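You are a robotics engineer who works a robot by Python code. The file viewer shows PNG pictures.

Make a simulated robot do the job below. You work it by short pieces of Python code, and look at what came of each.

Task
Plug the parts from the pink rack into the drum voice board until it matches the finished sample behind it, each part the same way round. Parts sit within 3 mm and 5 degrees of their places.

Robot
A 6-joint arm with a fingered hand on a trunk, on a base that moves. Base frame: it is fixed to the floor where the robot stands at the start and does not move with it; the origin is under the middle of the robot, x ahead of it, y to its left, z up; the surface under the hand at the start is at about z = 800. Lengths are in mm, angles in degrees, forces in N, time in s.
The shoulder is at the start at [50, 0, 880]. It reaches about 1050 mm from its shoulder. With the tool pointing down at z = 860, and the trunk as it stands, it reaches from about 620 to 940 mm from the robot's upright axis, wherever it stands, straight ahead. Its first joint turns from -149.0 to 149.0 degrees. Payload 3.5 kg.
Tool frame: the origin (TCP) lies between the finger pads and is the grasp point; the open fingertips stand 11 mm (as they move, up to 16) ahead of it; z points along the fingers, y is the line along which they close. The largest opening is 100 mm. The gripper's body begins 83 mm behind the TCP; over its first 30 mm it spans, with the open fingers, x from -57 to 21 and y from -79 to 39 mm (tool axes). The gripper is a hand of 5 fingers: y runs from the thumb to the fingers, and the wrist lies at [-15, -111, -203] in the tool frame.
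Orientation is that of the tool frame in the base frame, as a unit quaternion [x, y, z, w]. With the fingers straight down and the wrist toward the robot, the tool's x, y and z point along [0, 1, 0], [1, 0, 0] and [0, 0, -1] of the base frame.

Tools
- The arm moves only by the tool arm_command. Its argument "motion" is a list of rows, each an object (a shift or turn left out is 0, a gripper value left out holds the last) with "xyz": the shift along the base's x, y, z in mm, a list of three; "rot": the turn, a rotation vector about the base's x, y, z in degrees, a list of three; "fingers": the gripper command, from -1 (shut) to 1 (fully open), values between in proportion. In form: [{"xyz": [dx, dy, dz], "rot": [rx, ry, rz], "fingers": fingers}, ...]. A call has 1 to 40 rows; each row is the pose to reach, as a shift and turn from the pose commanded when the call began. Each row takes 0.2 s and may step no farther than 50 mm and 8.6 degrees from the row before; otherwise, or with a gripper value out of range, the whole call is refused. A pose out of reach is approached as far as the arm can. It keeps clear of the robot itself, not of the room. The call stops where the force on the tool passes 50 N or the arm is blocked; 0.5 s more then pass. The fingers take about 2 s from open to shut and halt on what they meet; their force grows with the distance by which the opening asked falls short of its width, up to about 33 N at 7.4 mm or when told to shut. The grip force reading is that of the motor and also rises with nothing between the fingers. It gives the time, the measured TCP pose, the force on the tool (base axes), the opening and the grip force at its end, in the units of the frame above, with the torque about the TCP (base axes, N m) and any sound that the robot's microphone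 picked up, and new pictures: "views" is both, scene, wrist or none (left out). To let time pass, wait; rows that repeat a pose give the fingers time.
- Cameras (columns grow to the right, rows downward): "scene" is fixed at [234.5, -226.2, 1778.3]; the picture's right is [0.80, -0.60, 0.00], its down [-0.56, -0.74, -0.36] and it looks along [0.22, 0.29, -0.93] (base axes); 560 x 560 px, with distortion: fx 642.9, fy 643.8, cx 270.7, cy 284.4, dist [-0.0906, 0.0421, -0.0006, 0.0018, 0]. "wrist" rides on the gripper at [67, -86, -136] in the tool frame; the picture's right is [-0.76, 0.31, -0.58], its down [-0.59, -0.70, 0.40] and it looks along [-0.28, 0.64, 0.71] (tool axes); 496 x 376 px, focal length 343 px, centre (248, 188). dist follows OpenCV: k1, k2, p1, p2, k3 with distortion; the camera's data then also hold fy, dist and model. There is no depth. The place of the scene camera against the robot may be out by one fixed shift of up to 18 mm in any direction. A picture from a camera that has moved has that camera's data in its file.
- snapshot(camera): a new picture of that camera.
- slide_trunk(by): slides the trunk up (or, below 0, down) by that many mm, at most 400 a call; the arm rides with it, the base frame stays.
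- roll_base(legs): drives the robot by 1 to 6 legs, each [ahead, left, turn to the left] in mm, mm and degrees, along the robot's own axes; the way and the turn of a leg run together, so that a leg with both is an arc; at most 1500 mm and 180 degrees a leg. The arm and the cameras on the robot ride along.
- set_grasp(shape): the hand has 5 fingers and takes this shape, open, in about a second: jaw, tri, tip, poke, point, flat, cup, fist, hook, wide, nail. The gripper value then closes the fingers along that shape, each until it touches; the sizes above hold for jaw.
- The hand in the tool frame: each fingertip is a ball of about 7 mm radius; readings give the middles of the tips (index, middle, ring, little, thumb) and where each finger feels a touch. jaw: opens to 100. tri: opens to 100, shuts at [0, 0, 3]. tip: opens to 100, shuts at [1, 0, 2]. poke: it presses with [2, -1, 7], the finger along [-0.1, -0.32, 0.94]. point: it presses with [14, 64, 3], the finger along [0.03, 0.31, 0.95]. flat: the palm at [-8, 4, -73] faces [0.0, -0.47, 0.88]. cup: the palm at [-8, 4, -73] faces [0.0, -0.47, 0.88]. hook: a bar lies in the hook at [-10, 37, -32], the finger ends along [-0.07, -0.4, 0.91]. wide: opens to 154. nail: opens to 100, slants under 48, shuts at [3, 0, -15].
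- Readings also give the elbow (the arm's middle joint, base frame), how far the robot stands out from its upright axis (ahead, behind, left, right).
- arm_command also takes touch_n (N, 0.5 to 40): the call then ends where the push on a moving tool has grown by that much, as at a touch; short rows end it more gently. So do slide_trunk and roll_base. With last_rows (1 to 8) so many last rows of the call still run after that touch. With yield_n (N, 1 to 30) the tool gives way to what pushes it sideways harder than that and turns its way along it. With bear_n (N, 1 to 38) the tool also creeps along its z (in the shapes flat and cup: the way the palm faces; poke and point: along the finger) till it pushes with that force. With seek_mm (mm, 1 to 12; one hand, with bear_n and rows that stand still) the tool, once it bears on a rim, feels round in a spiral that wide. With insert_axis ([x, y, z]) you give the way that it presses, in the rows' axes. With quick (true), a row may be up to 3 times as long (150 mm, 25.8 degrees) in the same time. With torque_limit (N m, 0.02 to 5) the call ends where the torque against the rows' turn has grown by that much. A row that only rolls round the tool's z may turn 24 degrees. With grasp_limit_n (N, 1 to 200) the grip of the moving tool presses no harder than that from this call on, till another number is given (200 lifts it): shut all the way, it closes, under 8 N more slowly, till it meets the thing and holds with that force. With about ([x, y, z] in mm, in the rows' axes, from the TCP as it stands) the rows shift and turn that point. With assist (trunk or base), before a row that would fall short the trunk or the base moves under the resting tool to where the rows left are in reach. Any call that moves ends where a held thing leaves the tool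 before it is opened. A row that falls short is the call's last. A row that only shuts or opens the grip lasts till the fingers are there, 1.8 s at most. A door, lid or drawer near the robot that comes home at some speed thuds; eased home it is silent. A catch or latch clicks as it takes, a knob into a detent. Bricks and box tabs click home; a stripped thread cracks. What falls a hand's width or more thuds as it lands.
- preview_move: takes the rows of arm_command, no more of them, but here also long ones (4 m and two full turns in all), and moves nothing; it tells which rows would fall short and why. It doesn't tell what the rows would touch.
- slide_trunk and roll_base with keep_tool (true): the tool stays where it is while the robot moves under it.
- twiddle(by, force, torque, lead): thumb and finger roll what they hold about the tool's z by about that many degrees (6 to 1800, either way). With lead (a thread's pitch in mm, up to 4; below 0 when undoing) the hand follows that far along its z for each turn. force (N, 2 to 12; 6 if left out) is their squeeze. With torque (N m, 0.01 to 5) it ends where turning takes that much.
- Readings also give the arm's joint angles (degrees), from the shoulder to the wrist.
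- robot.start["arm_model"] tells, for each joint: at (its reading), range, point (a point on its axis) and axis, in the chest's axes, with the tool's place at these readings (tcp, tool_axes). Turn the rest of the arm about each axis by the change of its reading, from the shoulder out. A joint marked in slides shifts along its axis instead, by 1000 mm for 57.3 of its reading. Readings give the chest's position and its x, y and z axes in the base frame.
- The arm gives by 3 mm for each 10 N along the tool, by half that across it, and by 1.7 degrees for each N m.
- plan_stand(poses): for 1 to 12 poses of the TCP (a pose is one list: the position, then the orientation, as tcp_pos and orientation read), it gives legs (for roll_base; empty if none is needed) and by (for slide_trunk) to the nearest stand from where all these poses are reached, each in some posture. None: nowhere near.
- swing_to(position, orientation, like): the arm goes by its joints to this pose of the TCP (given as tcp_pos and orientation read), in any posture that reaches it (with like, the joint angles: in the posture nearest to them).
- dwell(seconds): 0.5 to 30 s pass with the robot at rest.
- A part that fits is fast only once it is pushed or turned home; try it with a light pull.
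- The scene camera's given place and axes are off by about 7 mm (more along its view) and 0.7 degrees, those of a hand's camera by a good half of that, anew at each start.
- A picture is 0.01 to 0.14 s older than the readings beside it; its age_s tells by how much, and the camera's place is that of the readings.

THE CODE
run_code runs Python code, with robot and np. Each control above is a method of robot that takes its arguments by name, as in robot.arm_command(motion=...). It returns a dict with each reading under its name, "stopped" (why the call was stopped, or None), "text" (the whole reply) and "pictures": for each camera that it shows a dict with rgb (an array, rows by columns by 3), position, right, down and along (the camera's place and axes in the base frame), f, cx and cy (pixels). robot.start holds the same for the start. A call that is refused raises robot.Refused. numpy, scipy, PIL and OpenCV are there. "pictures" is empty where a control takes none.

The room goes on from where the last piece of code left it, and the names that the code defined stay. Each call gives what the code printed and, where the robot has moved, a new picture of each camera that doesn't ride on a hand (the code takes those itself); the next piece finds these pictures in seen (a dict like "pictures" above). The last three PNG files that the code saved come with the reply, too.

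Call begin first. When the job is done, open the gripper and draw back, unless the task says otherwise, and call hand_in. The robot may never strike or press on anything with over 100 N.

Request:
begin()

```text
The code runs in /workdir/runs/start0.
time_s: 0.0
tcp_pos: [619.9, -407.9, 1022.9]
orientation: [0.708, 0.707, -0.001, 0.0]
wrist_force: [1.0, -0.1, -0.4]
moment: [0.01, 0.01, 0.02]
gripper_width: 100.1
gripper_force: 0.1
shape: jaw
fingertips: [[5.4, 55.1, 0.8], [-10.5, 56.6, 3.9], [-27.9, 56.9, -0.2], [-43.4, 53.2, -21.2], [0.1, -57.3, 2.9]]
joint angles: [42.6, 119.0, 0.0, 13.4, 24.0, -90.0, -36.3]
elbow: [448.5, -362.2, 1176.2]
trunk travel left (down, up): [-375.0, 335.0]
robot x, y, heading: [-1.0, -2.5, -0.2]
stands out: [691.0, 310.0, 310.0, 475.0]
chest position: [-1.6, -0.9, 879.1]
chest axes: [[1.0, 0.0, 0.0008], [0.0, 1.0, 0.0003], [-0.0008, -0.0003, 1.0]]
at 0 s; pictures: scene
```

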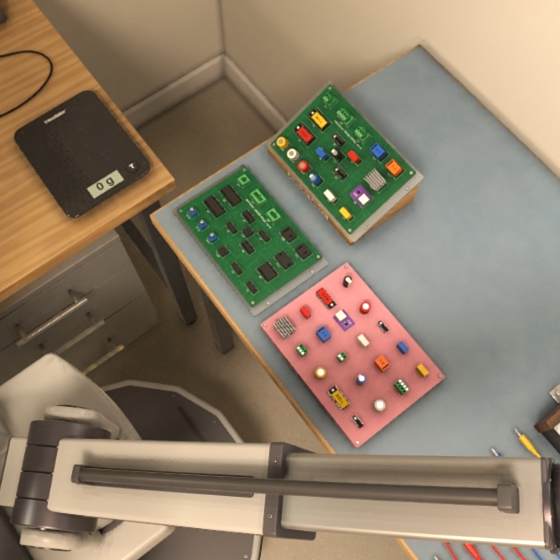

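```python
import numpy as np, cv2, time
from PIL import Image
print(robot.start.keys())
for k,v in robot.start.items():
    if k not in('pictures','text'): print(k,v)
p=robot.start['pictures']
for c in p:
    print(c,{k:v for k,v in p[c].items() if k!='rgb'})
im=p['scene']['rgb']
Image.fromarray(im[70:330,150:440]).resize((1160,1040),Image.LANCZOS).save('a.png')
Image.fromarray(im[250:460,250:460]).resize((1050,1050),Image.LANCZOS).save('b.png')
r=robot.snapshot(camera='wrist')
print({k:v for k,v in r['pictures']['wrist'].items() if k!='rgb'})
Image.fromarray(r['pictures']['wrist']['rgb']).save('c.png')
```

```text
dict_keys(['stopped', 'text', 'time_s', 'tcp_pos', 'orientation', 'wrist_force', 'moment', 'gripper_width', 'gripper_force', 'shape', 'fingertips', 'joint angles', 'elbow', 'trunk travel left (down, up)', 'robot x, y, heading', 'stands out', 'chest position', 'chest axes', 'pictures', 'arm_model'])
stopped None
time_s 0.0
tcp_pos [619.9, -407.9, 1022.9]
orientation [0.708, 0.707, -0.001, 0.0]
wrist_force [1.0, -0.1, -0.4]
moment [0.01, 0.01, 0.02]
gripper_width 100.1
gripper_force 0.1
shape jaw
fingertips [[5.4, 55.1, 0.8], [-10.5, 56.6, 3.9], [-27.9, 56.9, -0.2], [-43.4, 53.2, -21.2], [0.1, -57.3, 2.9]]
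joint angles [42.6, 119.0, 0.0, 13.4, 24.0, -90.0, -36.3]
elbow [448.5, -362.2, 1176.2]
trunk travel left (down, up) [-375.0, 335.0]
robot x, y, heading [-1.0, -2.5, -0.2]
stands out [691.0, 310.0, 310.0, 475.0]
chest position [-1.6, -0.9, 879.1]
chest axes [[1.0, 0.0, 0.0008], [0.0, 1.0, 0.0003], [-0.0008, -0.0003, 1.0]]
arm_model {'at': [42.57, 118.98, 0.0, 13.41, 24.03, -89.96, -36.29], 'range': [[-147.0, 147.0], [38.0, 138.0], [0.0, 0.0], [0.0, 19.0], [-164.0, 164.0], [-115.0, 115.0], [-172.0, 172.0]], 'point': [[50.6, 0.2, -129.7], [50.7, 0.2, 0.3], [282.7, -212.8, 174.6], [446.5, -363.1, 297.6], [446.5, -363.1, 297.6], [510.9, -422.2, 346.0], [550.0, -422.2, 294.1]], 'axis': [[-0.0008, -0.0003, -1.0], [-0.6766, -0.7364, 0.0007], [0.0, 0.0, 0.0], [0.6446, -0.5917, 0.4842], [0.6446, -0.5917, 0.4842], [-0.4729, -0.8062, -0.3556], [0.6012, -0.0002, -0.7991]], 'slides': [False, False, False, True, False, False, False], 'tcp': [622.0, -407.3, 143.0], 'tool_axes': [[0.0, 1.0, -0.0003], [1.0, 0.0, -0.0008], [-0.0008, -0.0003, -1.0]]}
scene {'position': array([ 234.5, -226.2, 1778.3]), 'right': array([ 0.7972, -0.6037,  0.    ]), 'down': array([-0.5638, -0.7445, -0.3575]), 'along': array([ 0.2158,  0.2851, -0.9339]), 'f': 642.9, 'cx': 270.7, 'cy': 284.4, 'fy': 643.8, 'dist': array([-0.0906,  0.0421, -0.0006,  0.0018,  0.    ]), 'model': 'radial', 'age_s': 0.052}
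wrist {'position': array([ 535.3, -339.7, 1159.5]), 'right': array([ 0.3062, -0.757 ,  0.5772]), 'down': array([-0.7032, -0.5886, -0.3989]), 'along': array([ 0.6418, -0.2838, -0.7125]), 'f': 342.9, 'cx': 248.0, 'cy': 188.0, 'age_s': 0.016}
{'position': array([ 535.3, -339.7, 1159.5]), 'right': array([ 0.3062, -0.757 ,  0.5772]), 'down': array([-0.7032, -0.5886, -0.3989]), 'along': array([ 0.6418, -0.2838, -0.7125]), 'f': 342.9, 'cx': 248.0, 'cy': 188.0, 'age_s': 0.016}
at 0 s; pictures: a.png, b.png, c.png
```

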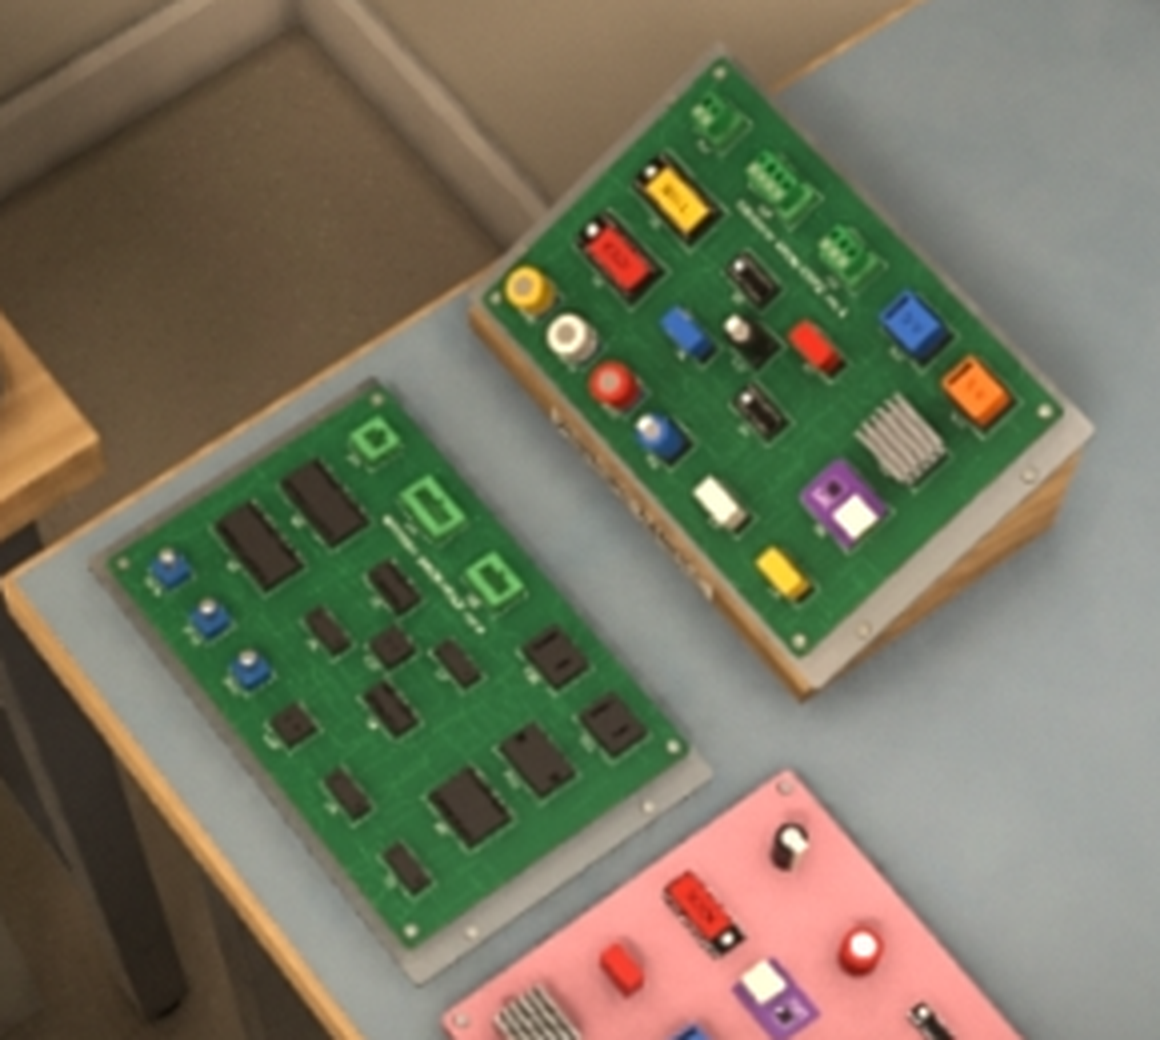

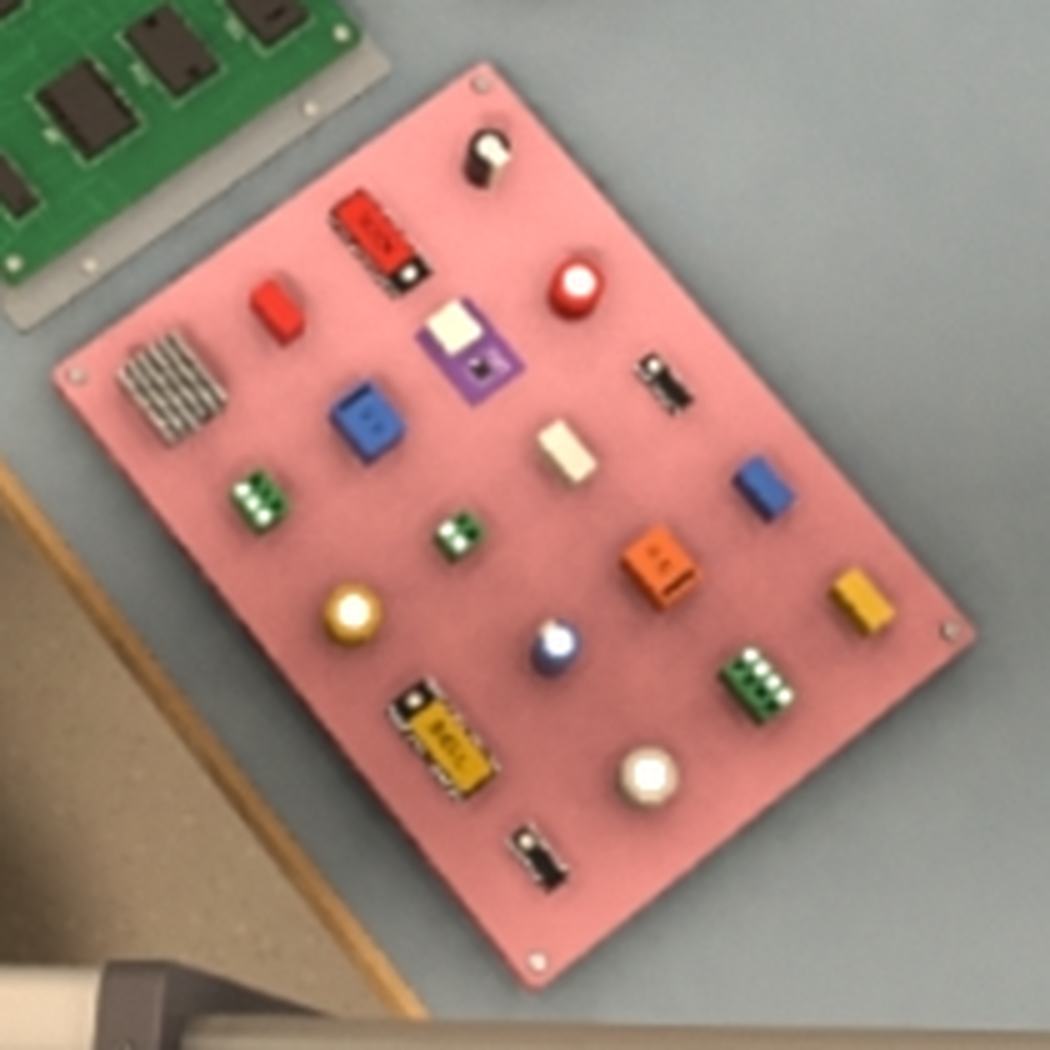

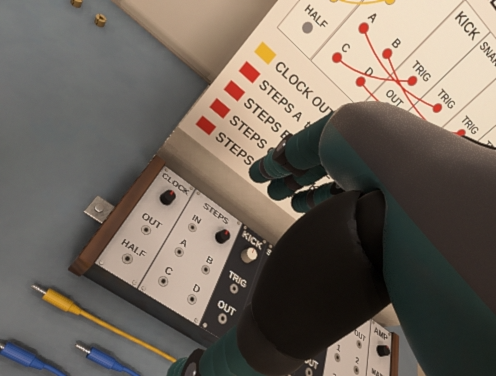

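```python
from scipy.spatial.transform import Rotation as Rot
def Kof(p):
    return np.array([[p['f'],0,p['cx']],[0,p.get('fy',p['f']),p['cy']],[0,0,1.]])
def Rof(p):
    R=np.array([p['right'],p['down'],p['along']],float).T
    U,_,V=np.linalg.svd(R); return U@V
def ray(p,uv):
    uv=np.array(uv,float).reshape(-1,1,2)
    n=cv2.undistortPoints(uv,Kof(p),np.array(p.get('dist',np.zeros(5)),float)).reshape(-1,2)
    d=np.c_[n,np.ones(len(n))]@Rof(p).T
    return d
def back(p,uv,z):
    d=ray(p,uv); o=np.array(p['position'],float)
    t=(z-o[2])/d[:,2]
    return o+d*t[:,None]
def proj(p,X):
    X=np.array(X,float).reshape(-1,3)
    c=(X-np.array(p['position']))@Rof(p)
    uv,_=cv2.projectPoints(c.reshape(-1,1,3),np.zeros(3),np.zeros(3),Kof(p),np.array(p.get('dist',np.zeros(5)),float))
    return uv.reshape(-1,2)
S0=robot.start['pictures']['scene']
np.set_printoptions(precision=2,suppress=True,linewidth=160)
A=lambda x,y:(150+x/4,70+y/4)
B=lambda x,y:(250+x/5,250+y/5)
print('board',back(S0,[A(123,563),A(377,400),A(673,747),A(411,931)],810))
print('rack',back(S0,[B(77,375),B(481,84),B(950,630),B(538,962)],810))
print('sample',back(S0,[A(497,298),A(800,640)],840),back(S0,[A(720,72),A(1045,411)],920))
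print('table',back(S0,[(151,215),(420,45),(335,455),(410,558)],800))
print('desk',back(S0,[(175,180),(0,290),(50,10)],800))
def ortho(p,x0,x1,y0,y1,z,s=3):
    # picture: up=+x, left=+y
    xs=np.arange(x1,x0,-1/s); ys=np.arange(y1,y0,-1/s)
    X,Y=np.meshgrid(xs,ys,indexing='ij')
    P=np.c_[X.ravel(),Y.ravel(),np.full(X.size,z)]
    c=(P-np.array(p['position']))@Rof(p)
    x=c[:,0]/c[:,2];y=c[:,1]/c[:,2]
    d=np.array(p.get('dist',np.zeros(5)),float)
    r2=x*x+y*y; k=1+d[0]*r2+d[1]*r2*r2+d[4]*r2**3
    xd=x*k+2*d[2]*x*y+d[3]*(r2+2*x*x); yd=y*k+d[2]*(r2+2*y*y)+2*d[3]*x*y
    K=Kof(p)
    u=(K[0,0]*xd+K[0,2]).reshape(X.shape).astype(np.float32); v=(K[1,1]*yd+K[1,2]).reshape(X.shape).astype(np.float32)
    u[(c[:,2]<=0).reshape(X.shape)]=-10
    return cv2.remap(p['rgb'],u,v,cv2.INTER_CUBIC)
Image.fromarray(ortho(S0,0,1000,-500,600,800,1)).save('a.png')
```

```text
board [[417.3  267.54 810.  ]
 [549.78 266.38 810.  ]
 [549.7   60.93 810.  ]
 [416.52  61.68 810.  ]]
rack [[ 410.31   19.87  810.  ]
 [ 574.95   19.48  810.  ]
 [ 574.87 -208.2   810.  ]
 [ 409.6  -208.21  810.  ]]
sample [[610.68 260.72 840.  ]
 [610.34  57.78 840.  ]] [[717.   250.87 920.  ]
 [716.4   51.73 920.  ]]
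table [[ 374.02  296.89  800.  ]
 [ 989.06  292.85  800.  ]
 [ 372.79 -201.86  800.  ]
 [ 366.79 -379.45  800.  ]]
desk [[444.93 328.69 800.  ]
 [ 97.83 334.54 800.  ]
 [462.22 809.6  800.  ]]
at 0 s; pictures: a.png
```

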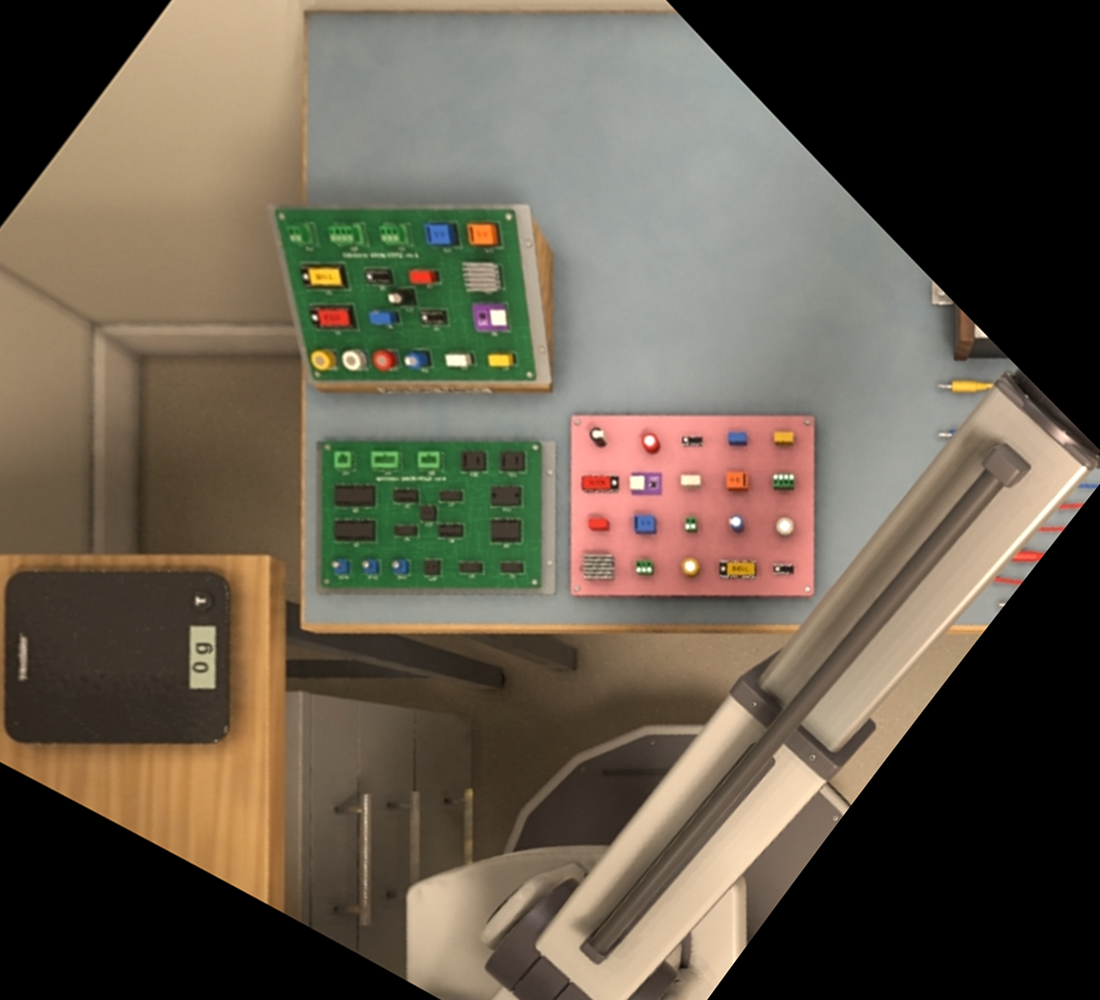

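```python
def show(r,keys=('time_s','tcp_pos','orientation','wrist_force','moment','gripper_width','gripper_force','stopped')):
    print({k:r.get(k) for k in keys})
r=robot.slide_trunk(by=200); print(r['text'])
r=robot.set_grasp(shape='tip'); print(r['text'])
r=robot.snapshot(camera='wrist'); print(r['text'])
Image.fromarray(r['pictures']['wrist']['rgb']).save('c.png')
```

```text
time_s: 2.8
tcp_pos: [620.9, -407.6, 1222.1]
orientation: [0.708, 0.707, 0.0, 0.001]
wrist_force: [-0.5, -0.6, -0.1]
moment: [0.0, 0.0, -0.02]
gripper_width: 100.1
gripper_force: 0.0
shape: jaw
fingertips: [[5.4, 55.1, 0.8], [-10.5, 56.6, 3.9], [-27.9, 56.9, -0.2], [-43.4, 53.2, -21.2], [0.1, -57.3, 2.9]]
joint angles: [42.6, 119.1, 0.0, 13.5, 24.1, -90.0, -36.2]
elbow: [443.7, -363.9, 1377.4]
trunk travel left (down, up): [-575.0, 135.0]
robot x, y, heading: [-1.0, -2.5, -0.2]
stands out: [692.0, 310.0, 310.0, 475.0]
chest position: [-0.1, -1.9, 1076.6]
chest axes: [[1.0, 0.0, 0.0008], [0.0, 1.0, 0.0003], [-0.0008, -0.0003, 1.0]]
time_s: 3.7
tcp_pos: [620.9, -407.7, 1222.5]
orientation: [0.708, 0.707, 0.0, 0.001]
wrist_force: [-0.3, 0.7, 0.2]
moment: [0.02, -0.03, 0.0]
gripper_width: 99.6
gripper_force: 0.1
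shape: tip
fingertips: [[-0.5, 54.6, -1.1], [-9.3, -11.0, -30.5], [-24.1, -14.0, -36.5], [-36.1, -12.6, -39.7], [0.1, -57.3, 2.9]]
joint angles: [42.6, 119.1, 0.0, 13.5, 24.1, -90.0, -36.2]
elbow: [443.7, -363.9, 1377.4]
trunk travel left (down, up): [-575.0, 135.0]
robot x, y, heading: [-1.0, -2.5, -0.2]
stands out: [685.0, 310.0, 310.0, 475.0]
chest position: [-0.1, -1.9, 1076.6]
chest axes: [[1.0, 0.0, 0.0008], [0.0, 1.0, 0.0003], [-0.0008, -0.0003, 1.0]]
taken
at 4 s; pictures: scene, c.png
```

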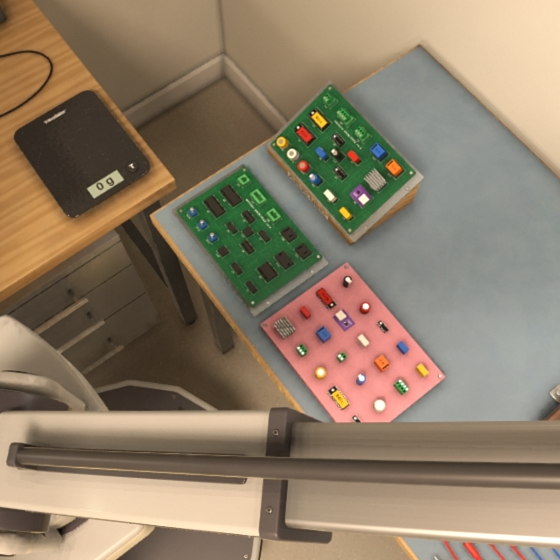

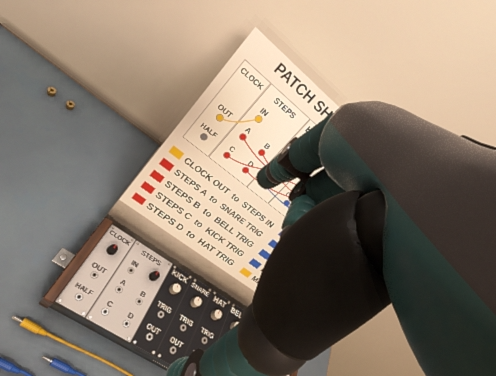

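```python
from scipy.optimize import least_squares
AM=robot.start['arm_model']
at=np.array(AM['at']);PT=np.array(AM['point']);AX=np.array(AM['axis']);RG=np.array(AM['range'])
def fk(q):
    R=np.eye(3);t=np.zeros(3)
    for i in range(7):
        if i==2: continue
        d=q[i]-at[i]
        if AM['slides'][i]:
            t=t+R@(AX[i]*d*1000/57.3)
        else:
            Ri=Rot.from_rotvec(AX[i]/np.linalg.norm(AX[i])*np.radians(d)).as_matrix()
            t=t+R@(PT[i]-Ri@PT[i]);R=R@Ri
    return R@np.array(AM['tcp'])+t, R@np.array(AM['tool_axes']).T
R0=np.array([[0,1,0],[1,0,0],[0,0,-1.]])
def Ryaw(a): return Rot.from_euler('z',a,degrees=True).as_matrix()@R0
idx=[0,1,3,4,5,6]
def ik(p,R,q0):
    def f(x):
        q=np.zeros(7);q[idx]=x
        pp,RR=fk(q)
        return np.r_[pp-p,300*Rot.from_matrix(RR@R.T).as_rotvec()]
    s=least_squares(f,np.array(q0)[idx],method='lm')
    q=np.zeros(7);q[idx]=s.x
    return q,np.linalg.norm(s.fun)
def margin(q):
    m=np.minimum(q-RG[:,0],RG[:,1]-q); m[3]*=5
    return m[idx].min()
for bx,by,cz in[(-200,0,1200),(-250,0,1200),(-250,-100,1200),(-200,-200,1200),(-250,0,1100)]:
    print('stand',bx,by,cz)
    for P in[(430,260,830),(540,260,830),(430,-185,830),(560,-185,830),(490,30,830)]:
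        p=np.array(P)-[bx,by,cz]
        q,e=ik(p,Ryaw(0),[0,100,0,5,0,-60,0])
        out=[]
        for sg in(1,-1):
            qq=q.copy();ms=[margin(q)]
            for a in range(15,181,15):
                qq,e=ik(p,Ryaw(sg*a),qq);ms.append(margin(qq))
            out.append((np.round(min(ms)),np.round(qq[idx])))
        print(P,np.round(q[idx]),out)
```

```text
stand -200 0 1200
(430, 260, 830) [-28.  72.   4. -25. -41.  42.] [(np.float64(3.0), array([ -22.,   77.,   16.,   14., -112., -157.])), (np.float64(-31.0), array([ -22.,   77.,   16.,   14., -112.,  203.]))]
(540, 260, 830) [-23.  75.  10. -20. -42.  34.] [(np.float64(-15.0), array([ -19.,   79.,   22.,   12., -114., -160.])), (np.float64(-28.0), array([ -19.,   79.,   22.,   12., -114.,  200.]))]
(430, -185, 830) [ 23.  72.   3.  22. -39. -36.] [(np.float64(-23.0), array([  14.,   77.,   14.,   -9., -113., -195.])), (np.float64(2.0), array([  14.,   77.,   14.,   -9., -113.,  165.]))]
(560, -185, 830) [ 18.  75.  10.  17. -41. -28.] [(np.float64(-21.0), array([  12.,   79.,   21.,   -8., -115., -193.])), (np.float64(-12.0), array([  12.,   79.,   21.,   -8., -115.,  167.]))]
(490, 30, 830) [ -2.  72.   4.  -2. -35.   3.] [(np.float64(-4.0), array([  -3.,   77.,   17.,    2., -114., -176.])), (np.float64(-12.0), array([  -3.,   77.,   17.,    2., -114.,  184.]))]
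stand -250 0 1200
(430, 260, 830) [-25.  74.   7. -23. -42.  38.] [(np.float64(1.0), array([ -20.,   78.,   19.,   13., -113., -158.])), (np.float64(-30.0), array([ -20.,   78.,   19.,   13., -113.,  202.]))]
(540, 260, 830) [-21.  76.  12. -19. -43.  31.] [(np.float64(-28.0), array([ -18.,   79.,   25.,   12., -115., -161.])), (np.float64(-29.0), array([ -18.,   79.,   25.,   12., -115.,  199.]))]
(430, -185, 830) [ 21.  73.   6.  20. -40. -33.] [(np.float64(-22.0), array([  13.,   78.,   17.,   -8., -114., -194.])), (np.float64(1.0), array([  13.,   78.,   17.,   -8., -114.,  166.]))]
(560, -185, 830) [ 17.  76.  13.  16. -41. -26.] [(np.float64(-28.0), array([  11.,   79.,   24.,   -7., -116., -192.])), (np.float64(-26.0), array([  11.,   79.,   24.,   -7., -116.,  168.]))]
(490, 30, 830) [ -1.  74.   7.  -1. -37.   2.] [(np.float64(-5.0), array([  -3.,   78.,   19.,    2., -115., -177.])), (np.float64(-11.0), array([  -3.,   78.,   19.,    2., -115.,  183.]))]
stand -250 -100 1200
(430, 260, 830) [-34.  75.   9. -27. -46.  48.] [(np.float64(-10.0), array([ -27.,   79.,   21.,   17., -112., -152.])), (np.float64(-36.0), array([ -27.,   79.,   21.,   17., -112.,  208.]))]
(540, 260, 830) [-29.  77.  15. -24. -46.  41.] [(np.float64(-38.0), array([ -24.,   80.,   27.,   15., -114., -154.])), (np.float64(-39.0), array([ -24.,   80.,   27.,   15., -114.,  206.]))]
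(430, -185, 830) [ 11.  72.   4.  11. -36. -18.] [(np.float64(-14.0), array([   5.,   77.,   16.,   -4., -114., -186.])), (np.float64(-2.0), array([   5.,   77.,   16.,   -4., -114.,  174.]))]
(560, -185, 830) [  9.  76.  11.   8. -39. -14.] [(np.float64(-23.0), array([   5.,   79.,   23.,   -3., -116., -185.])), (np.float64(-22.0), array([   5.,   79.,   23.,   -3., -116.,  175.]))]
(490, 30, 830) [-11.  74.   8. -11. -38.  18.] [(np.float64(-5.0), array([ -10.,   78.,   20.,    7., -115., -169.])), (np.float64(-19.0), array([ -10.,   78.,   20.,    7., -115.,  191.]))]
stand -200 -200 1200
(430, 260, 830) [-44.  76.  11. -32. -51.  58.] [(np.float64(-12.0), array([ -35.,   79.,   21.,   21., -109., -144.])), (np.float64(-44.0), array([ -35.,   79.,   21.,   21., -109.,  216.]))]
(540, 260, 830) [-38.  77.  15. -29. -50.  51.] [(np.float64(-38.0), array([ -31.,   80.,   27.,   19., -112., -147.])), (np.float64(-41.0), array([ -31.,   80.,   27.,   19., -112.,  213.]))]
(430, -185, 830) [  0.  70.   1.   0. -33.  -0.] [(np.float64(-5.0), array([  -2.,   76.,   13.,    2., -113., -177.])), (np.float64(-11.0), array([  -2.,   76.,   13.,    2., -113.,  183.]))]
(560, -185, 830) [  0.  74.   8.   0. -37.  -0.] [(np.float64(-8.0), array([  -2.,   79.,   21.,    1., -115., -178.])), (np.float64(-10.0), array([  -2.,   79.,   21.,    1., -115.,  182.]))]
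(490, 30, 830) [-22.  74.   7. -20. -41.  34.] [(np.float64(1.0), array([ -18.,   78.,   19.,   12., -113., -161.])), (np.float64(-27.0), array([ -18.,   78.,   19.,   12., -113.,  199.]))]
stand -250 0 1100
(430, 260, 830) [-25.  83.   6. -19. -51.  33.] [(np.float64(-5.0), array([ -20.,   85.,   18.,   14., -120., -157.])), (np.float64(-31.0), array([ -20.,   85.,   18.,   14., -120.,  203.]))]
(540, 260, 830) [-21.  84.  11. -16. -50.  28.] [(np.float64(-24.0), array([ -18.,   86.,   24.,   12., -121., -159.])), (np.float64(-29.0), array([ -18.,   86.,   24.,   12., -121.,  201.]))]
(430, -185, 830) [ 21.  83.   5.  17. -49. -28.] [(np.float64(-23.0), array([  13.,   85.,   16.,   -9., -121., -195.])), (np.float64(-6.0), array([  13.,   85.,   16.,   -9., -121.,  165.]))]
(560, -185, 830) [ 17.  84.  12.  14. -49. -23.] [(np.float64(-24.0), array([  11.,   86.,   23.,   -8., -122., -193.])), (np.float64(-22.0), array([  11.,   86.,   23.,   -8., -122.,  167.]))]
(490, 30, 830) [ -1.  83.   6.  -1. -46.   2.] [(np.float64(-7.0), array([  -3.,   85.,   19.,    2., -122., -176.])), (np.float64(-12.0), array([  -3.,   85.,   19.,    2., -122.,  184.]))]
at 4 s; pictures: none, as the robot has not moved
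```

```python
ST={}
def upd(r):
    ST['r']=r; ST['p']=np.array(r['tcp_pos'],float); ST['R']=Rot.from_quat(r['orientation']).as_matrix(); return r
upd(robot.dwell(seconds=0.5))
def rows_to(dp,rv,step=40,astep=7.5,fingers=None,ease=True):
    dp=np.array(dp,float);rv=np.array(rv,float)
    n=int(max(1,np.ceil(np.linalg.norm(dp)/step),np.ceil(np.linalg.norm(rv)/astep)))
    rows=[]
    for i in range(1,n+1):
        s=i/n
        row={'xyz':[float(v) for v in dp*s],'rot':[float(v) for v in rv*s]}
        if fingers is not None: row['fingers']=float(fingers)
        rows.append(row)
    return rows
def rel(dp=(0,0,0),rv=(0,0,0),step=40,astep=7.5,fingers=None,hold=0,**kw):
    rows=rows_to(dp,rv,step,astep,fingers)
    rows+= [dict(rows[-1]) for _ in range(hold)]
    r=upd(robot.arm_command(motion=rows,**kw))
    if r['stopped']: print('STOPPED',r['stopped'])
    return r
def snap(cam='wrist'):
    r=robot.snapshot(camera=cam); p=r['pictures'][cam]
    p=dict(p); p['tcp']=ST['p'].copy(); p['Rt']=ST['R'].copy()
    return p
def save(im,name,s=1):
    I=Image.fromarray(np.ascontiguousarray(im))
    if s!=1: I=I.resize((int(I.width*s),int(I.height*s)),Image.BICUBIC)
    I.save(name)
print(robot.preview_move(motion=rows_to((0,0,0),(0,0,-120)))['text'])
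ims=[]
r=rel(rv=(0,0,-60)); show(r); print(r['joint angles']); ims.append(snap())
save(ims[0]['rgb'],'a.png')
```

```text
every row is in reach
fingertips at the last pose, as now bent (base frame): [[594.0, -455.0, 1224.0], [620.0, -393.0, 1255.0], [609.0, -381.0, 1264.0], [599.0, -378.0, 1271.0], [650.0, -357.0, 1220.0]]
{'time_s': 7.0, 'tcp_pos': [619.9, -408.2, 1223.8], 'orientation': [0.966, 0.259, 0.001, 0.0], 'wrist_force': [-0.4, 0.9, 0.1], 'moment': [-0.02, -0.01, -0.01], 'gripper_width': 99.6, 'gripper_force': 0.1, 'stopped': None}
[32.4, 120.3, 0.0, 12.0, -16.1, -86.6, 23.6]
at 7 s; pictures: scene, a.png
```

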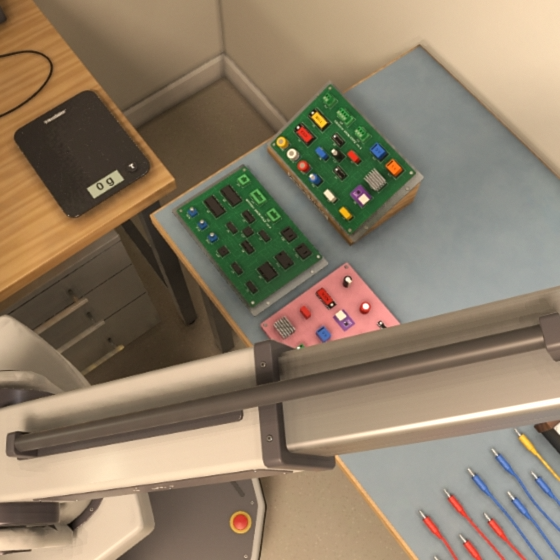

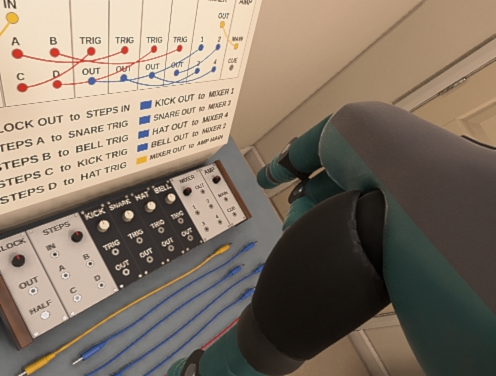

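```python
r=rel(rv=(0,0,-60)); show(r); print(r['joint angles']); ims.append(snap())
save(ims[-1]['rgb'],'a.png')
print(robot.preview_move(motion=rows_to((0,0,0),(0,0,-60)))['text'])
```

```text
{'time_s': 9.0, 'tcp_pos': [621.7, -406.9, 1222.7], 'orientation': [0.965, -0.261, 0.002, -0.001], 'wrist_force': [-0.6, -0.2, 0.3], 'moment': [0.03, -0.01, 0.0], 'gripper_width': 99.6, 'gripper_force': 0.1, 'stopped': None}
[26.3, 116.9, 0.0, 16.5, -40.7, -113.4, 76.1]
would fall short: row 1, 2, 3, 4, 5, 6, 7, 8 (row 1: joint 5 at its end (1 is at the shoulder); short by 1.0 mm and 3.0 degrees; no clear posture reaches the last pose from here; with assist the robot looks for a place from which the rows are in reach)
fingertips at the last pose, as now bent (base frame): [[566.0, -408.0, 1224.0], [633.0, -400.0, 1255.0], [638.0, -384.0, 1264.0], [637.0, -375.0, 1272.0], [679.0, -408.0, 1220.0]]
at 9 s; pictures: scene, a.png
```

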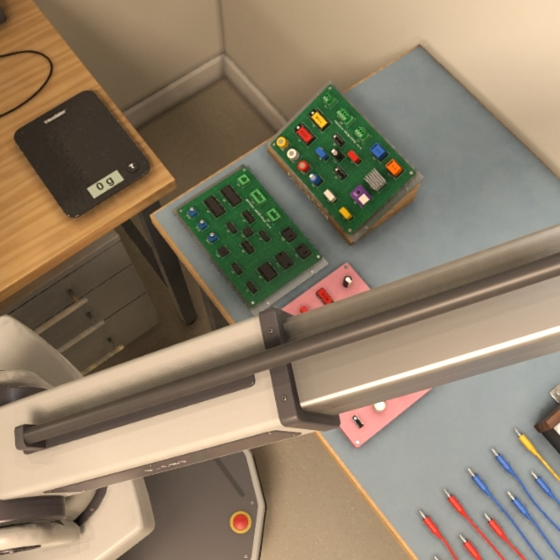

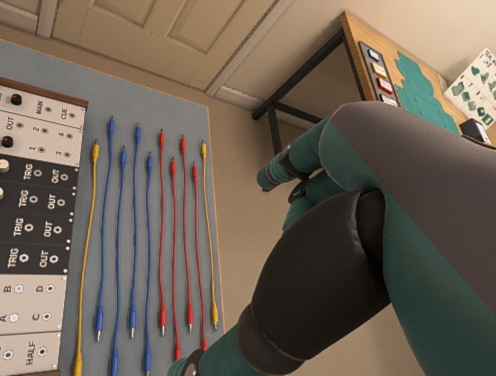

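```python
p=ims[-1]
print('desk top',back(p,[(342,12),(365,100),(496,95)],800))
print('leg foot',back(p,[(255,116),(215,97)],0))
print('table corner',back(p,[(209,106)],800))
# tilt so that the camera sees the floor behind the base
for rv in [(20,0,0),(0,20,0),(0,-20,0),(-20,0,0)]:
    print(rv,robot.preview_move(motion=rows_to((0,0,0),rv))['text'][:150])
print(p['along'],p['right'],p['down'],p['position'])
save(ortho(p,-1500,800,-1700,600,0,0.4),'a.png')
```

```text
desk top [[ -400.86 -1700.09   800.  ]
 [ -353.23 -1173.53   800.  ]
 [-2492.6  -2020.27   800.  ]]
leg foot [[ -482.32 -1678.15     0.  ]
 [ -190.71 -1720.51     0.  ]]
table corner [[ 365.68 -888.86  800.  ]]
(20, 0, 0) would fall short: row 2, 3 (row 2: joint 5 at its end (1 is at the shoulder); short by 2.0 mm and 8.0 degrees; no clear posture reaches the last pose 
(0, 20, 0) would fall short: row 2, 3 (row 2: joint 5 at its end (1 is at the shoulder); short by 2.0 mm and 8.0 degrees; no clear posture reaches the last pose 
(0, -20, 0) every row is in reach
fingertips at the last pose, as now bent (base frame): [[595.0, -455.0, 1215.0], [609.0, -393.0, 1253.0], [596.0, -381.0, 1257.0
(-20, 0, 0) every row is in reach
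fingertips at the last pose, as now bent (base frame): [[594.0, -452.0, 1240.0], [620.0, -383.0, 1248.0], [609.0, -368.0, 1252.0
[-0.56 -0.41 -0.72] [-0.81  0.12  0.57] [-0.15  0.9  -0.4 ] [ 721.7 -365.4 1359.8]
at 9 s; pictures: scene, a.png
```

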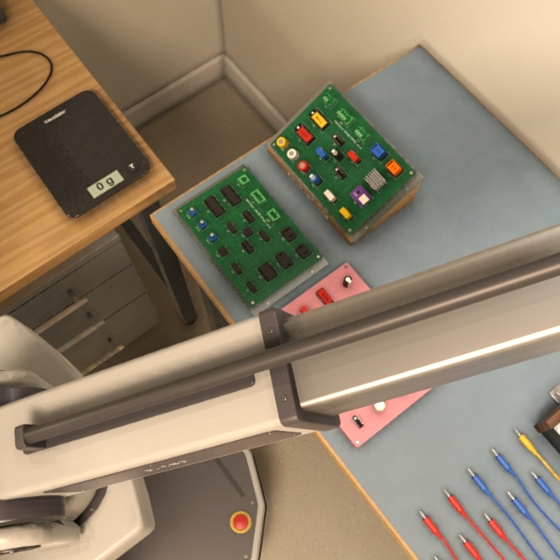

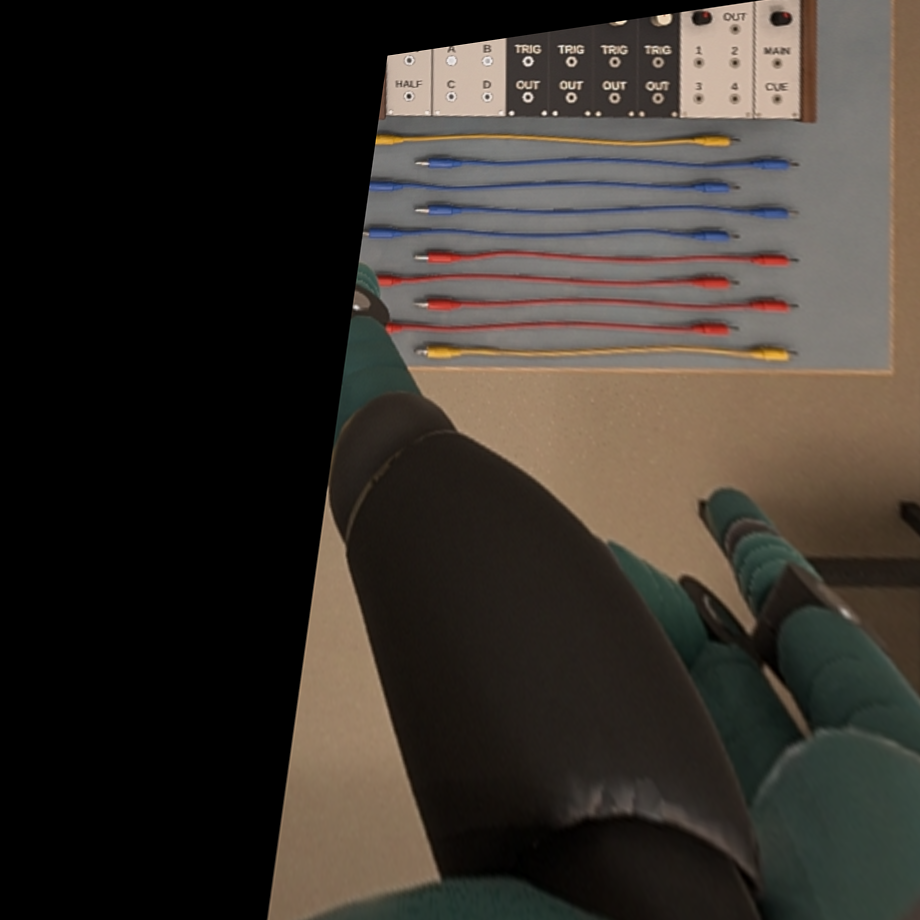

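```python
rows=rows_to((-420,-250,0),(0,0,-60),step=35)
print(robot.preview_move(motion=rows)['text'][:200])
r=rel((-420,-250,0),(0,0,-60),step=35); show(r); print(r['joint angles']); ims.append(snap())
save(ims[-1]['rgb'],'a.png',2)
```

```text
would fall short: row 3, 4, 5, 6, 7, 8, 9, 10, 11, 12, 13, 14 (row 3: joint 5 at its end (1 is at the shoulder); short by 22.0 mm and 4.0 degrees; no clear posture reaches the last pose from here; it 
{'time_s': 10.0, 'tcp_pos': [551.7, -451.8, 1221.8], 'orientation': [0.941, -0.338, 0.008, 0.004], 'wrist_force': [-0.6, -0.1, 0.7], 'moment': [0.01, 0.01, 0.01], 'gripper_width': 99.6, 'gripper_force': 0.1, 'stopped': None}
[32.4, 117.6, 0.0, 15.3, -41.5, -115.2, 78.2]
at 10 s; pictures: scene, a.png
```

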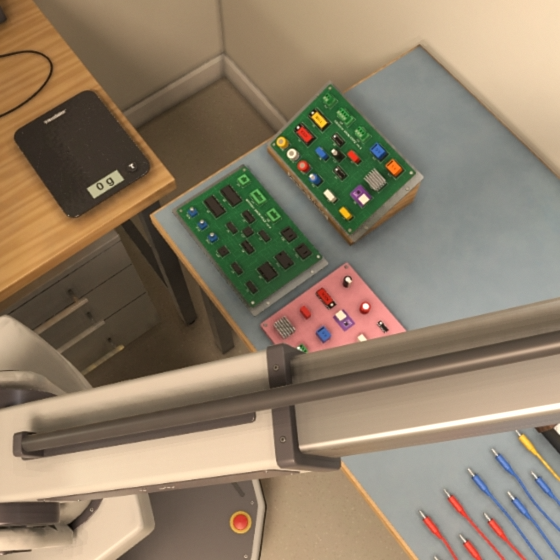

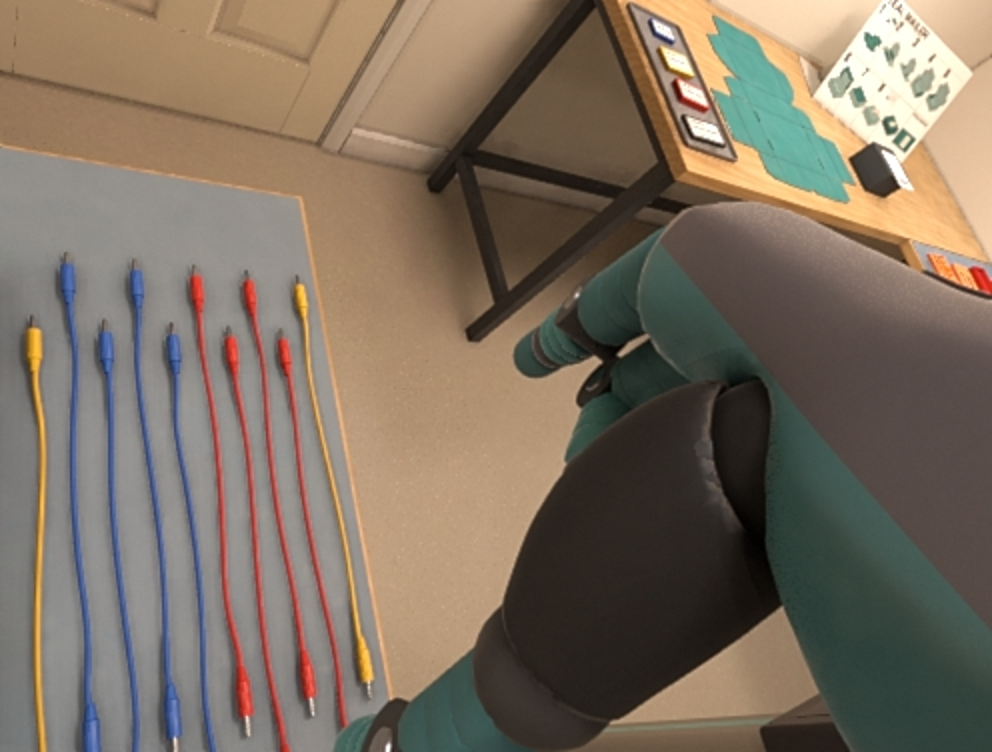

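```python
def rotdiff(Rt,Rc): return np.degrees(Rot.from_matrix(Rt@Rc.T).as_rotvec())
def goto(p,R=None,step=40,astep=7.5,fingers=None,check=True,**kw):
    R=ST['R'] if R is None else R
    dp=np.array(p,float)-ST['p'];rv=rotdiff(R,ST['R'])
    if check and (np.linalg.norm(dp)>25 or np.linalg.norm(rv)>5):
        t=robot.preview_move(motion=rows_to(dp,rv,step,astep))['text']
        if not t.startswith('every row'): raise RuntimeError(t[:400])
    return rel(dp,rv,step,astep,fingers,**kw)
r=goto((620,-400,1222),Ryaw(-60)); r=goto((650,-250,1222),Ryaw(0)); show(r)
for bx,by,cz in[(-170,-300,1210),(-200,-300,1210),(-150,-380,1210),(-200,-250,1210),(-180,-350,1210)]:
    print('stand',bx,by,cz)
    for P in[(430,260,830),(540,260,830),(540,260,880),(430,85,830),(430,-185,830),(430,-185,880),(560,-185,830),(517,0,830),(517,0,880),(517,-185,880)]:
        p=np.array(P)-[bx,by,cz]
        q,e=ik(p,Ryaw(0),[0,100,0,5,0,-60,0])
        qq=q.copy();ms=[margin(q)]
        for a in range(15,181,15):
            qq,e=ik(p,Ryaw(a),qq);ms.append(margin(qq))
        print(P,np.round(q[idx],1),np.round(qq[idx],1))
```

```text
{'time_s': 14.4, 'tcp_pos': [647.8, -251.4, 1222.8], 'orientation': [0.706, 0.708, 0.0, 0.002], 'wrist_force': [-0.2, 0.4, 0.2], 'moment': [-0.06, 0.03, -0.01], 'gripper_width': 99.6, 'gripper_force': 0.1, 'stopped': None}
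stand -170 -300 1210
(430, 260, 830) [-51.2  75.8  13.8 -34.6 -55.8  65.9] [ -41.    78.6   23.7   24.3 -106.6 -137.8]
(540, 260, 830) [-44.8  77.1  17.9 -31.9 -53.5  58.7] [ -36.7   79.6   28.5   22.4 -109.2 -141.5]
(540, 260, 880) [-44.8  80.7  17.4 -30.6 -56.6  56.5] [ -36.7   82.5   28.1   22.8 -111.9 -140.3]
(430, 85, 830) [-40.2  72.9   6.9 -31.8 -47.5  56.7] [ -31.2   77.1   17.9   19.2 -108.8 -147.8]
(430, -185, 830) [-12.8  68.5   0.2 -14.2 -33.   22.3] [ -11.1   75.3   12.4    7.2 -111.6 -168.4]
(430, -185, 880) [-12.8  74.2  -0.7 -12.4 -38.5  20.1] [ -11.1   79.3   11.8    7.4 -115.6 -167.9]
(560, -185, 830) [-10.   73.    7.1 -10.  -36.7  16. ] [  -9.3   77.6   19.5    6.1 -114.  -170. ]
(517, 0, 830) [-28.5  73.5   8.2 -25.  -42.7  42.3] [ -22.8   77.7   20.1   14.6 -111.8 -155.9]
(517, 0, 880) [-28.5  78.    7.5 -23.2 -46.8  39.7] [ -22.8   81.1   19.5   14.9 -115.1 -155. ]
(517, -185, 880) [-10.8  76.6   4.  -10.  -40.5  16.2] [  -9.8   80.5   16.6    6.6 -116.9 -169.1]
stand -200 -300 1210
(430, 260, 830) [-49.3  76.2  14.9 -33.8 -55.1  63.9] [ -39.8   78.9   25.    23.8 -107.4 -138.9]
(540, 260, 830) [-43.3  77.5  19.1 -31.1 -53.   56.9] [ -35.7   79.8   29.9   21.9 -109.9 -142.4]
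(540, 260, 880) [-43.3  80.9  18.6 -29.9 -56.   54.7] [ -35.7   82.7   29.4   22.3 -112.5 -141.3]
(430, 85, 830) [-38.3  73.5   8.2 -30.6 -47.1  54.2] [ -30.1   77.5   19.3   18.7 -109.6 -148.7]
(430, -185, 830) [-12.   69.7   1.7 -13.  -34.   20.5] [ -10.6   75.9   14.     6.9 -112.2 -168.9]
(430, -185, 880) [-12.   75.1   0.9 -11.4 -39.3  18.6] [ -10.6   79.8   13.4    7.1 -116.1 -168.3]
(560, -185, 830) [ -9.5  73.7   8.7  -9.4 -37.4  15.1] [  -9.    78.    21.2    5.9 -114.5 -170.3]
(517, 0, 830) [-27.2  74.2   9.7 -23.8 -42.8  40.2] [ -22.    78.1   21.6   14.1 -112.4 -156.6]
(517, 0, 880) [-27.2  78.5   9.  -22.1 -46.8  37.8] [ -22.    81.4   21.1   14.5 -115.6 -155.7]
(517, -185, 880) [-10.2  77.3   5.6  -9.3 -41.1  15.2] [  -9.5   80.9   18.3    6.4 -117.3 -169.5]
stand -150 -380 1210
(430, 260, 830) [-56.2  76.8  16.8 -35.6 -59.4  70. ] [ -45.6   79.1   26.    26.4 -105.2 -133.4]
(540, 260, 830) [-49.8  77.8  20.5 -33.4 -56.7  63.2] [ -41.1   79.9   30.5   24.5 -107.8 -137.2]
(540, 260, 880) [-49.8  81.2  19.9 -32.2 -59.6  61.1] [ -41.1   82.8   30.    24.9 -110.4 -135.9]
(430, 85, 830) [-47.1  73.9   9.1 -34.  -52.   63.2] [ -36.8   77.5   19.5   22.2 -107.3 -142.2]
(430, -185, 830) [-23.3  68.8   0.5 -23.6 -36.4  38.4] [ -18.1   75.3   12.4   11.5 -110.5 -161.3]
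(430, -185, 880) [-23.3  74.4  -0.4 -21.  -41.6  34.9] [ -18.1   79.3   11.8   11.9 -114.4 -160.4]
(560, -185, 830) [-18.2  73.    7.1 -17.5 -38.6  28.5] [ -15.2   77.5   19.4    9.9 -113.2 -163.8]
(517, 0, 830) [-35.8  74.2   9.6 -29.1 -46.5  50.9] [ -28.5   78.    21.    17.8 -110.5 -150.2]
(517, 0, 880) [-35.8  78.5   8.9 -27.2 -50.4  48.1] [ -28.5   81.3   20.5   18.2 -113.7 -149. ]
(517, -185, 880) [-19.6  76.7   4.1 -17.3 -42.6  28.8] [ -16.1   80.5   16.5   10.7 -116.  -162.3]
stand -200 -250 1210
(430, 260, 830) [-46.6  75.4  12.8 -33.2 -53.   61.6] [ -37.2   78.5   23.2   22.5 -108.  -141.4]
(540, 260, 830) [-40.6  76.9  17.3 -30.2 -51.2  54.3] [ -33.2   79.5   28.3   20.6 -110.5 -144.9]
(540, 260, 880) [-40.6  80.5  16.7 -28.8 -54.4  52.1] [ -33.2   82.5   27.8   21.  -113.2 -143.8]
(430, 85, 830) [-34.3  72.7   6.5 -29.  -44.5  50.1] [ -26.9   77.1   18.    16.8 -110.2 -152. ]
(430, -185, 830) [ -6.1  69.4   1.3  -6.8 -32.7  10.6] [  -6.6   75.7   13.6    4.3 -112.4 -173.1]
(430, -185, 880) [ -6.1  74.9   0.4  -5.9 -38.2   9.5] [  -6.6   79.7   13.     4.4 -116.4 -172.8]
(560, -185, 830) [ -4.8  73.6   8.4  -4.8 -36.7   7.6] [  -5.6   77.9   20.8    3.7 -114.7 -174. ]
(517, 0, 830) [-22.9  73.6   8.5 -21.  -40.8  34.9] [ -18.8   77.9   20.6   12.1 -112.9 -160. ]
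(517, 0, 880) [-22.9  78.1   7.8 -19.4 -45.   32.6] [ -18.8   81.2   20.1   12.5 -116.1 -159.2]
(517, -185, 880) [ -5.1  77.2   5.3  -4.7 -40.3   7.7] [  -5.9   80.8   17.9    4.  -117.5 -173.5]
stand -180 -350 1210
(430, 260, 830) [-53.   76.6  16.4 -34.8 -57.5  67.1] [ -43.    79.1   26.    25.3 -106.3 -135.8]
(540, 260, 830) [-46.8  77.8  20.3 -32.4 -55.1  60.3] [ -38.7   80.    30.7   23.4 -108.9 -139.5]
(540, 260, 880) [-46.8  81.2  19.8 -31.2 -58.   58.2] [ -38.7   82.8   30.2   23.8 -111.4 -138.3]
(430, 85, 830) [-43.1  73.9   9.1 -32.5 -49.9  59.1] [ -33.8   77.7   19.9   20.7 -108.5 -145. ]
(430, -185, 830) [-18.5  69.5   1.4 -19.2 -35.4  30.8] [ -15.    75.7   13.6    9.6 -111.4 -164.4]
(430, -185, 880) [-18.5  75.    0.5 -17.  -40.6  28. ] [ -15.    79.6   12.9    9.9 -115.3 -163.6]
(560, -185, 830) [-14.5  73.5   8.2 -14.1 -38.2  22.9] [ -12.7   77.8   20.6    8.3 -113.9 -166.5]
(517, 0, 830) [-32.   74.4  10.1 -26.9 -45.   46.2] [ -25.7   78.1   21.7   16.3 -111.5 -152.9]
(517, 0, 880) [-32.   78.6   9.4 -25.1 -48.8  43.7] [ -25.7   81.4   21.2   16.7 -114.6 -151.9]
(517, -185, 880) [-15.6  77.1   5.2 -14.  -42.   23.1] [ -13.3   80.8   17.7    8.9 -116.7 -165.2]
at 14 s; pictures: scene
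```

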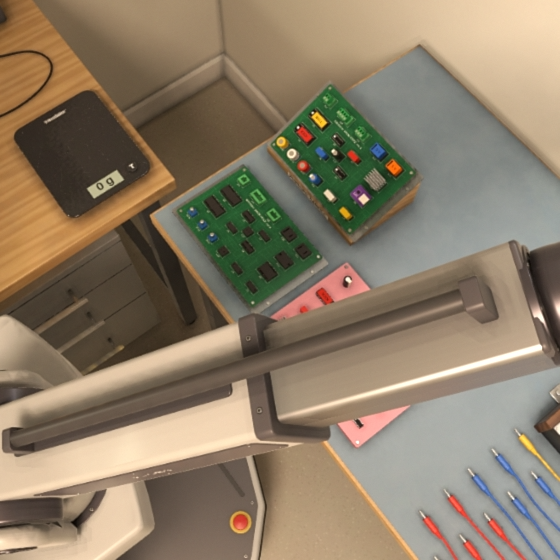

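```python
r=upd(robot.roll_base(legs=[[-200,0,0],[0,-250,0]])); print(r['text'])
print({k:v for k,v in r['pictures']['scene'].items() if k!='rgb'})
```

```text
time_s: 17.7
tcp_pos: [443.2, -503.3, 1223.6]
orientation: [0.708, 0.706, 0.004, 0.0]
wrist_force: [-0.3, -0.9, -0.7]
moment: [0.03, 0.02, -0.02]
gripper_width: 99.6
gripper_force: 0.1
shape: tip
fingertips: [[-0.5, 54.6, -1.1], [-7.5, -12.1, -30.7], [-24.3, -16.8, -40.5], [-32.8, -16.1, -49.4], [0.1, -57.3, 2.9]]
joint angles: [28.7, 122.0, 0.0, 10.0, 17.1, -88.5, -23.9]
elbow: [259.4, -477.0, 1370.5]
trunk travel left (down, up): [-573.0, 137.0]
robot x, y, heading: [-204.2, -250.2, -0.2]
stands out: [713.0, 310.0, 310.0, 316.0]
chest position: [-204.1, -250.4, 1078.3]
chest axes: [[1.0, -0.0029, 0.0007], [0.0029, 1.0, 0.0001], [-0.0007, -0.0001, 1.0]]
{'position': array([ 234.5, -226.2, 1778.3]), 'right': array([ 0.8, -0.6,  0. ]), 'down': array([-0.56, -0.74, -0.36]), 'along': array([ 0.22,  0.29, -0.93]), 'f': 642.9, 'cx': 270.7, 'cy': 284.4, 'fy': 643.8, 'dist': array([-0.09,  0.04, -0.  ,  0.  ,  0.  ]), 'model': 'radial', 'age_s': 0.022}
at 18 s; pictures: scene
```

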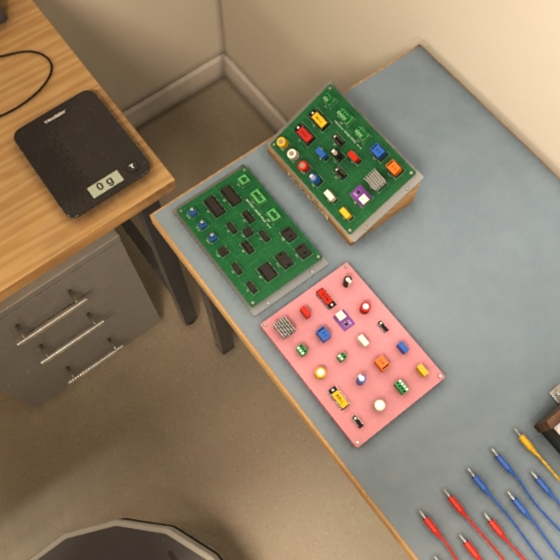

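```python
def snapavg(cam='wrist',n=4):
    ps=[snap(cam) for _ in range(n)]
    p=ps[0]; p['rgb']=np.mean([q['rgb'].astype(np.float32) for q in ps],0).round().astype(np.uint8); return p
SREF=snapavg('scene',6)
r=goto((480,-150,1100),Ryaw(0)); show(r)
r=upd(robot.slide_trunk(by=100,keep_tool=True)); show(r)
r=goto((480,-150,940),Ryaw(0),fingers=-0.4); show(r); print(r['joint angles'],r['trunk travel left (down, up)'],r['fingertips'])
p=snap(); save(p['rgb'],'a.png',2)
```

```text
{'time_s': 20.7, 'tcp_pos': [481.7, -148.5, 1100.0], 'orientation': [0.709, 0.705, 0.0, 0.002], 'wrist_force': [-0.3, 0.3, 0.7], 'moment': [-0.01, -0.02, 0.01], 'gripper_width': 99.6, 'gripper_force': 0.1, 'stopped': None}
{'time_s': 22.9, 'tcp_pos': [481.7, -149.9, 1100.6], 'orientation': [0.709, 0.705, 0.0, 0.002], 'wrist_force': [-0.3, -0.5, 0.5], 'moment': [0.03, 0.0, 0.0], 'gripper_width': 99.6, 'gripper_force': 0.1, 'stopped': None}
{'time_s': 24.5, 'tcp_pos': [481.9, -148.0, 940.0], 'orientation': [0.706, 0.709, 0.001, -0.001], 'wrist_force': [0.0, 0.5, 0.3], 'moment': [0.01, -0.02, -0.02], 'gripper_width': 34.2, 'gripper_force': 11.6, 'stopped': None}
[-9.2, 86.4, 0.0, 3.0, -6.6, -50.0, 11.5] [-673.0, 37.0] [[1.1, 23.2, 3.5], [-7.5, -12.1, -30.7], [-24.3, -16.8, -40.5], [-32.8, -16.1, -49.4], [0.2, -27.1, 2.3]]
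at 25 s; pictures: scene, a.png
```

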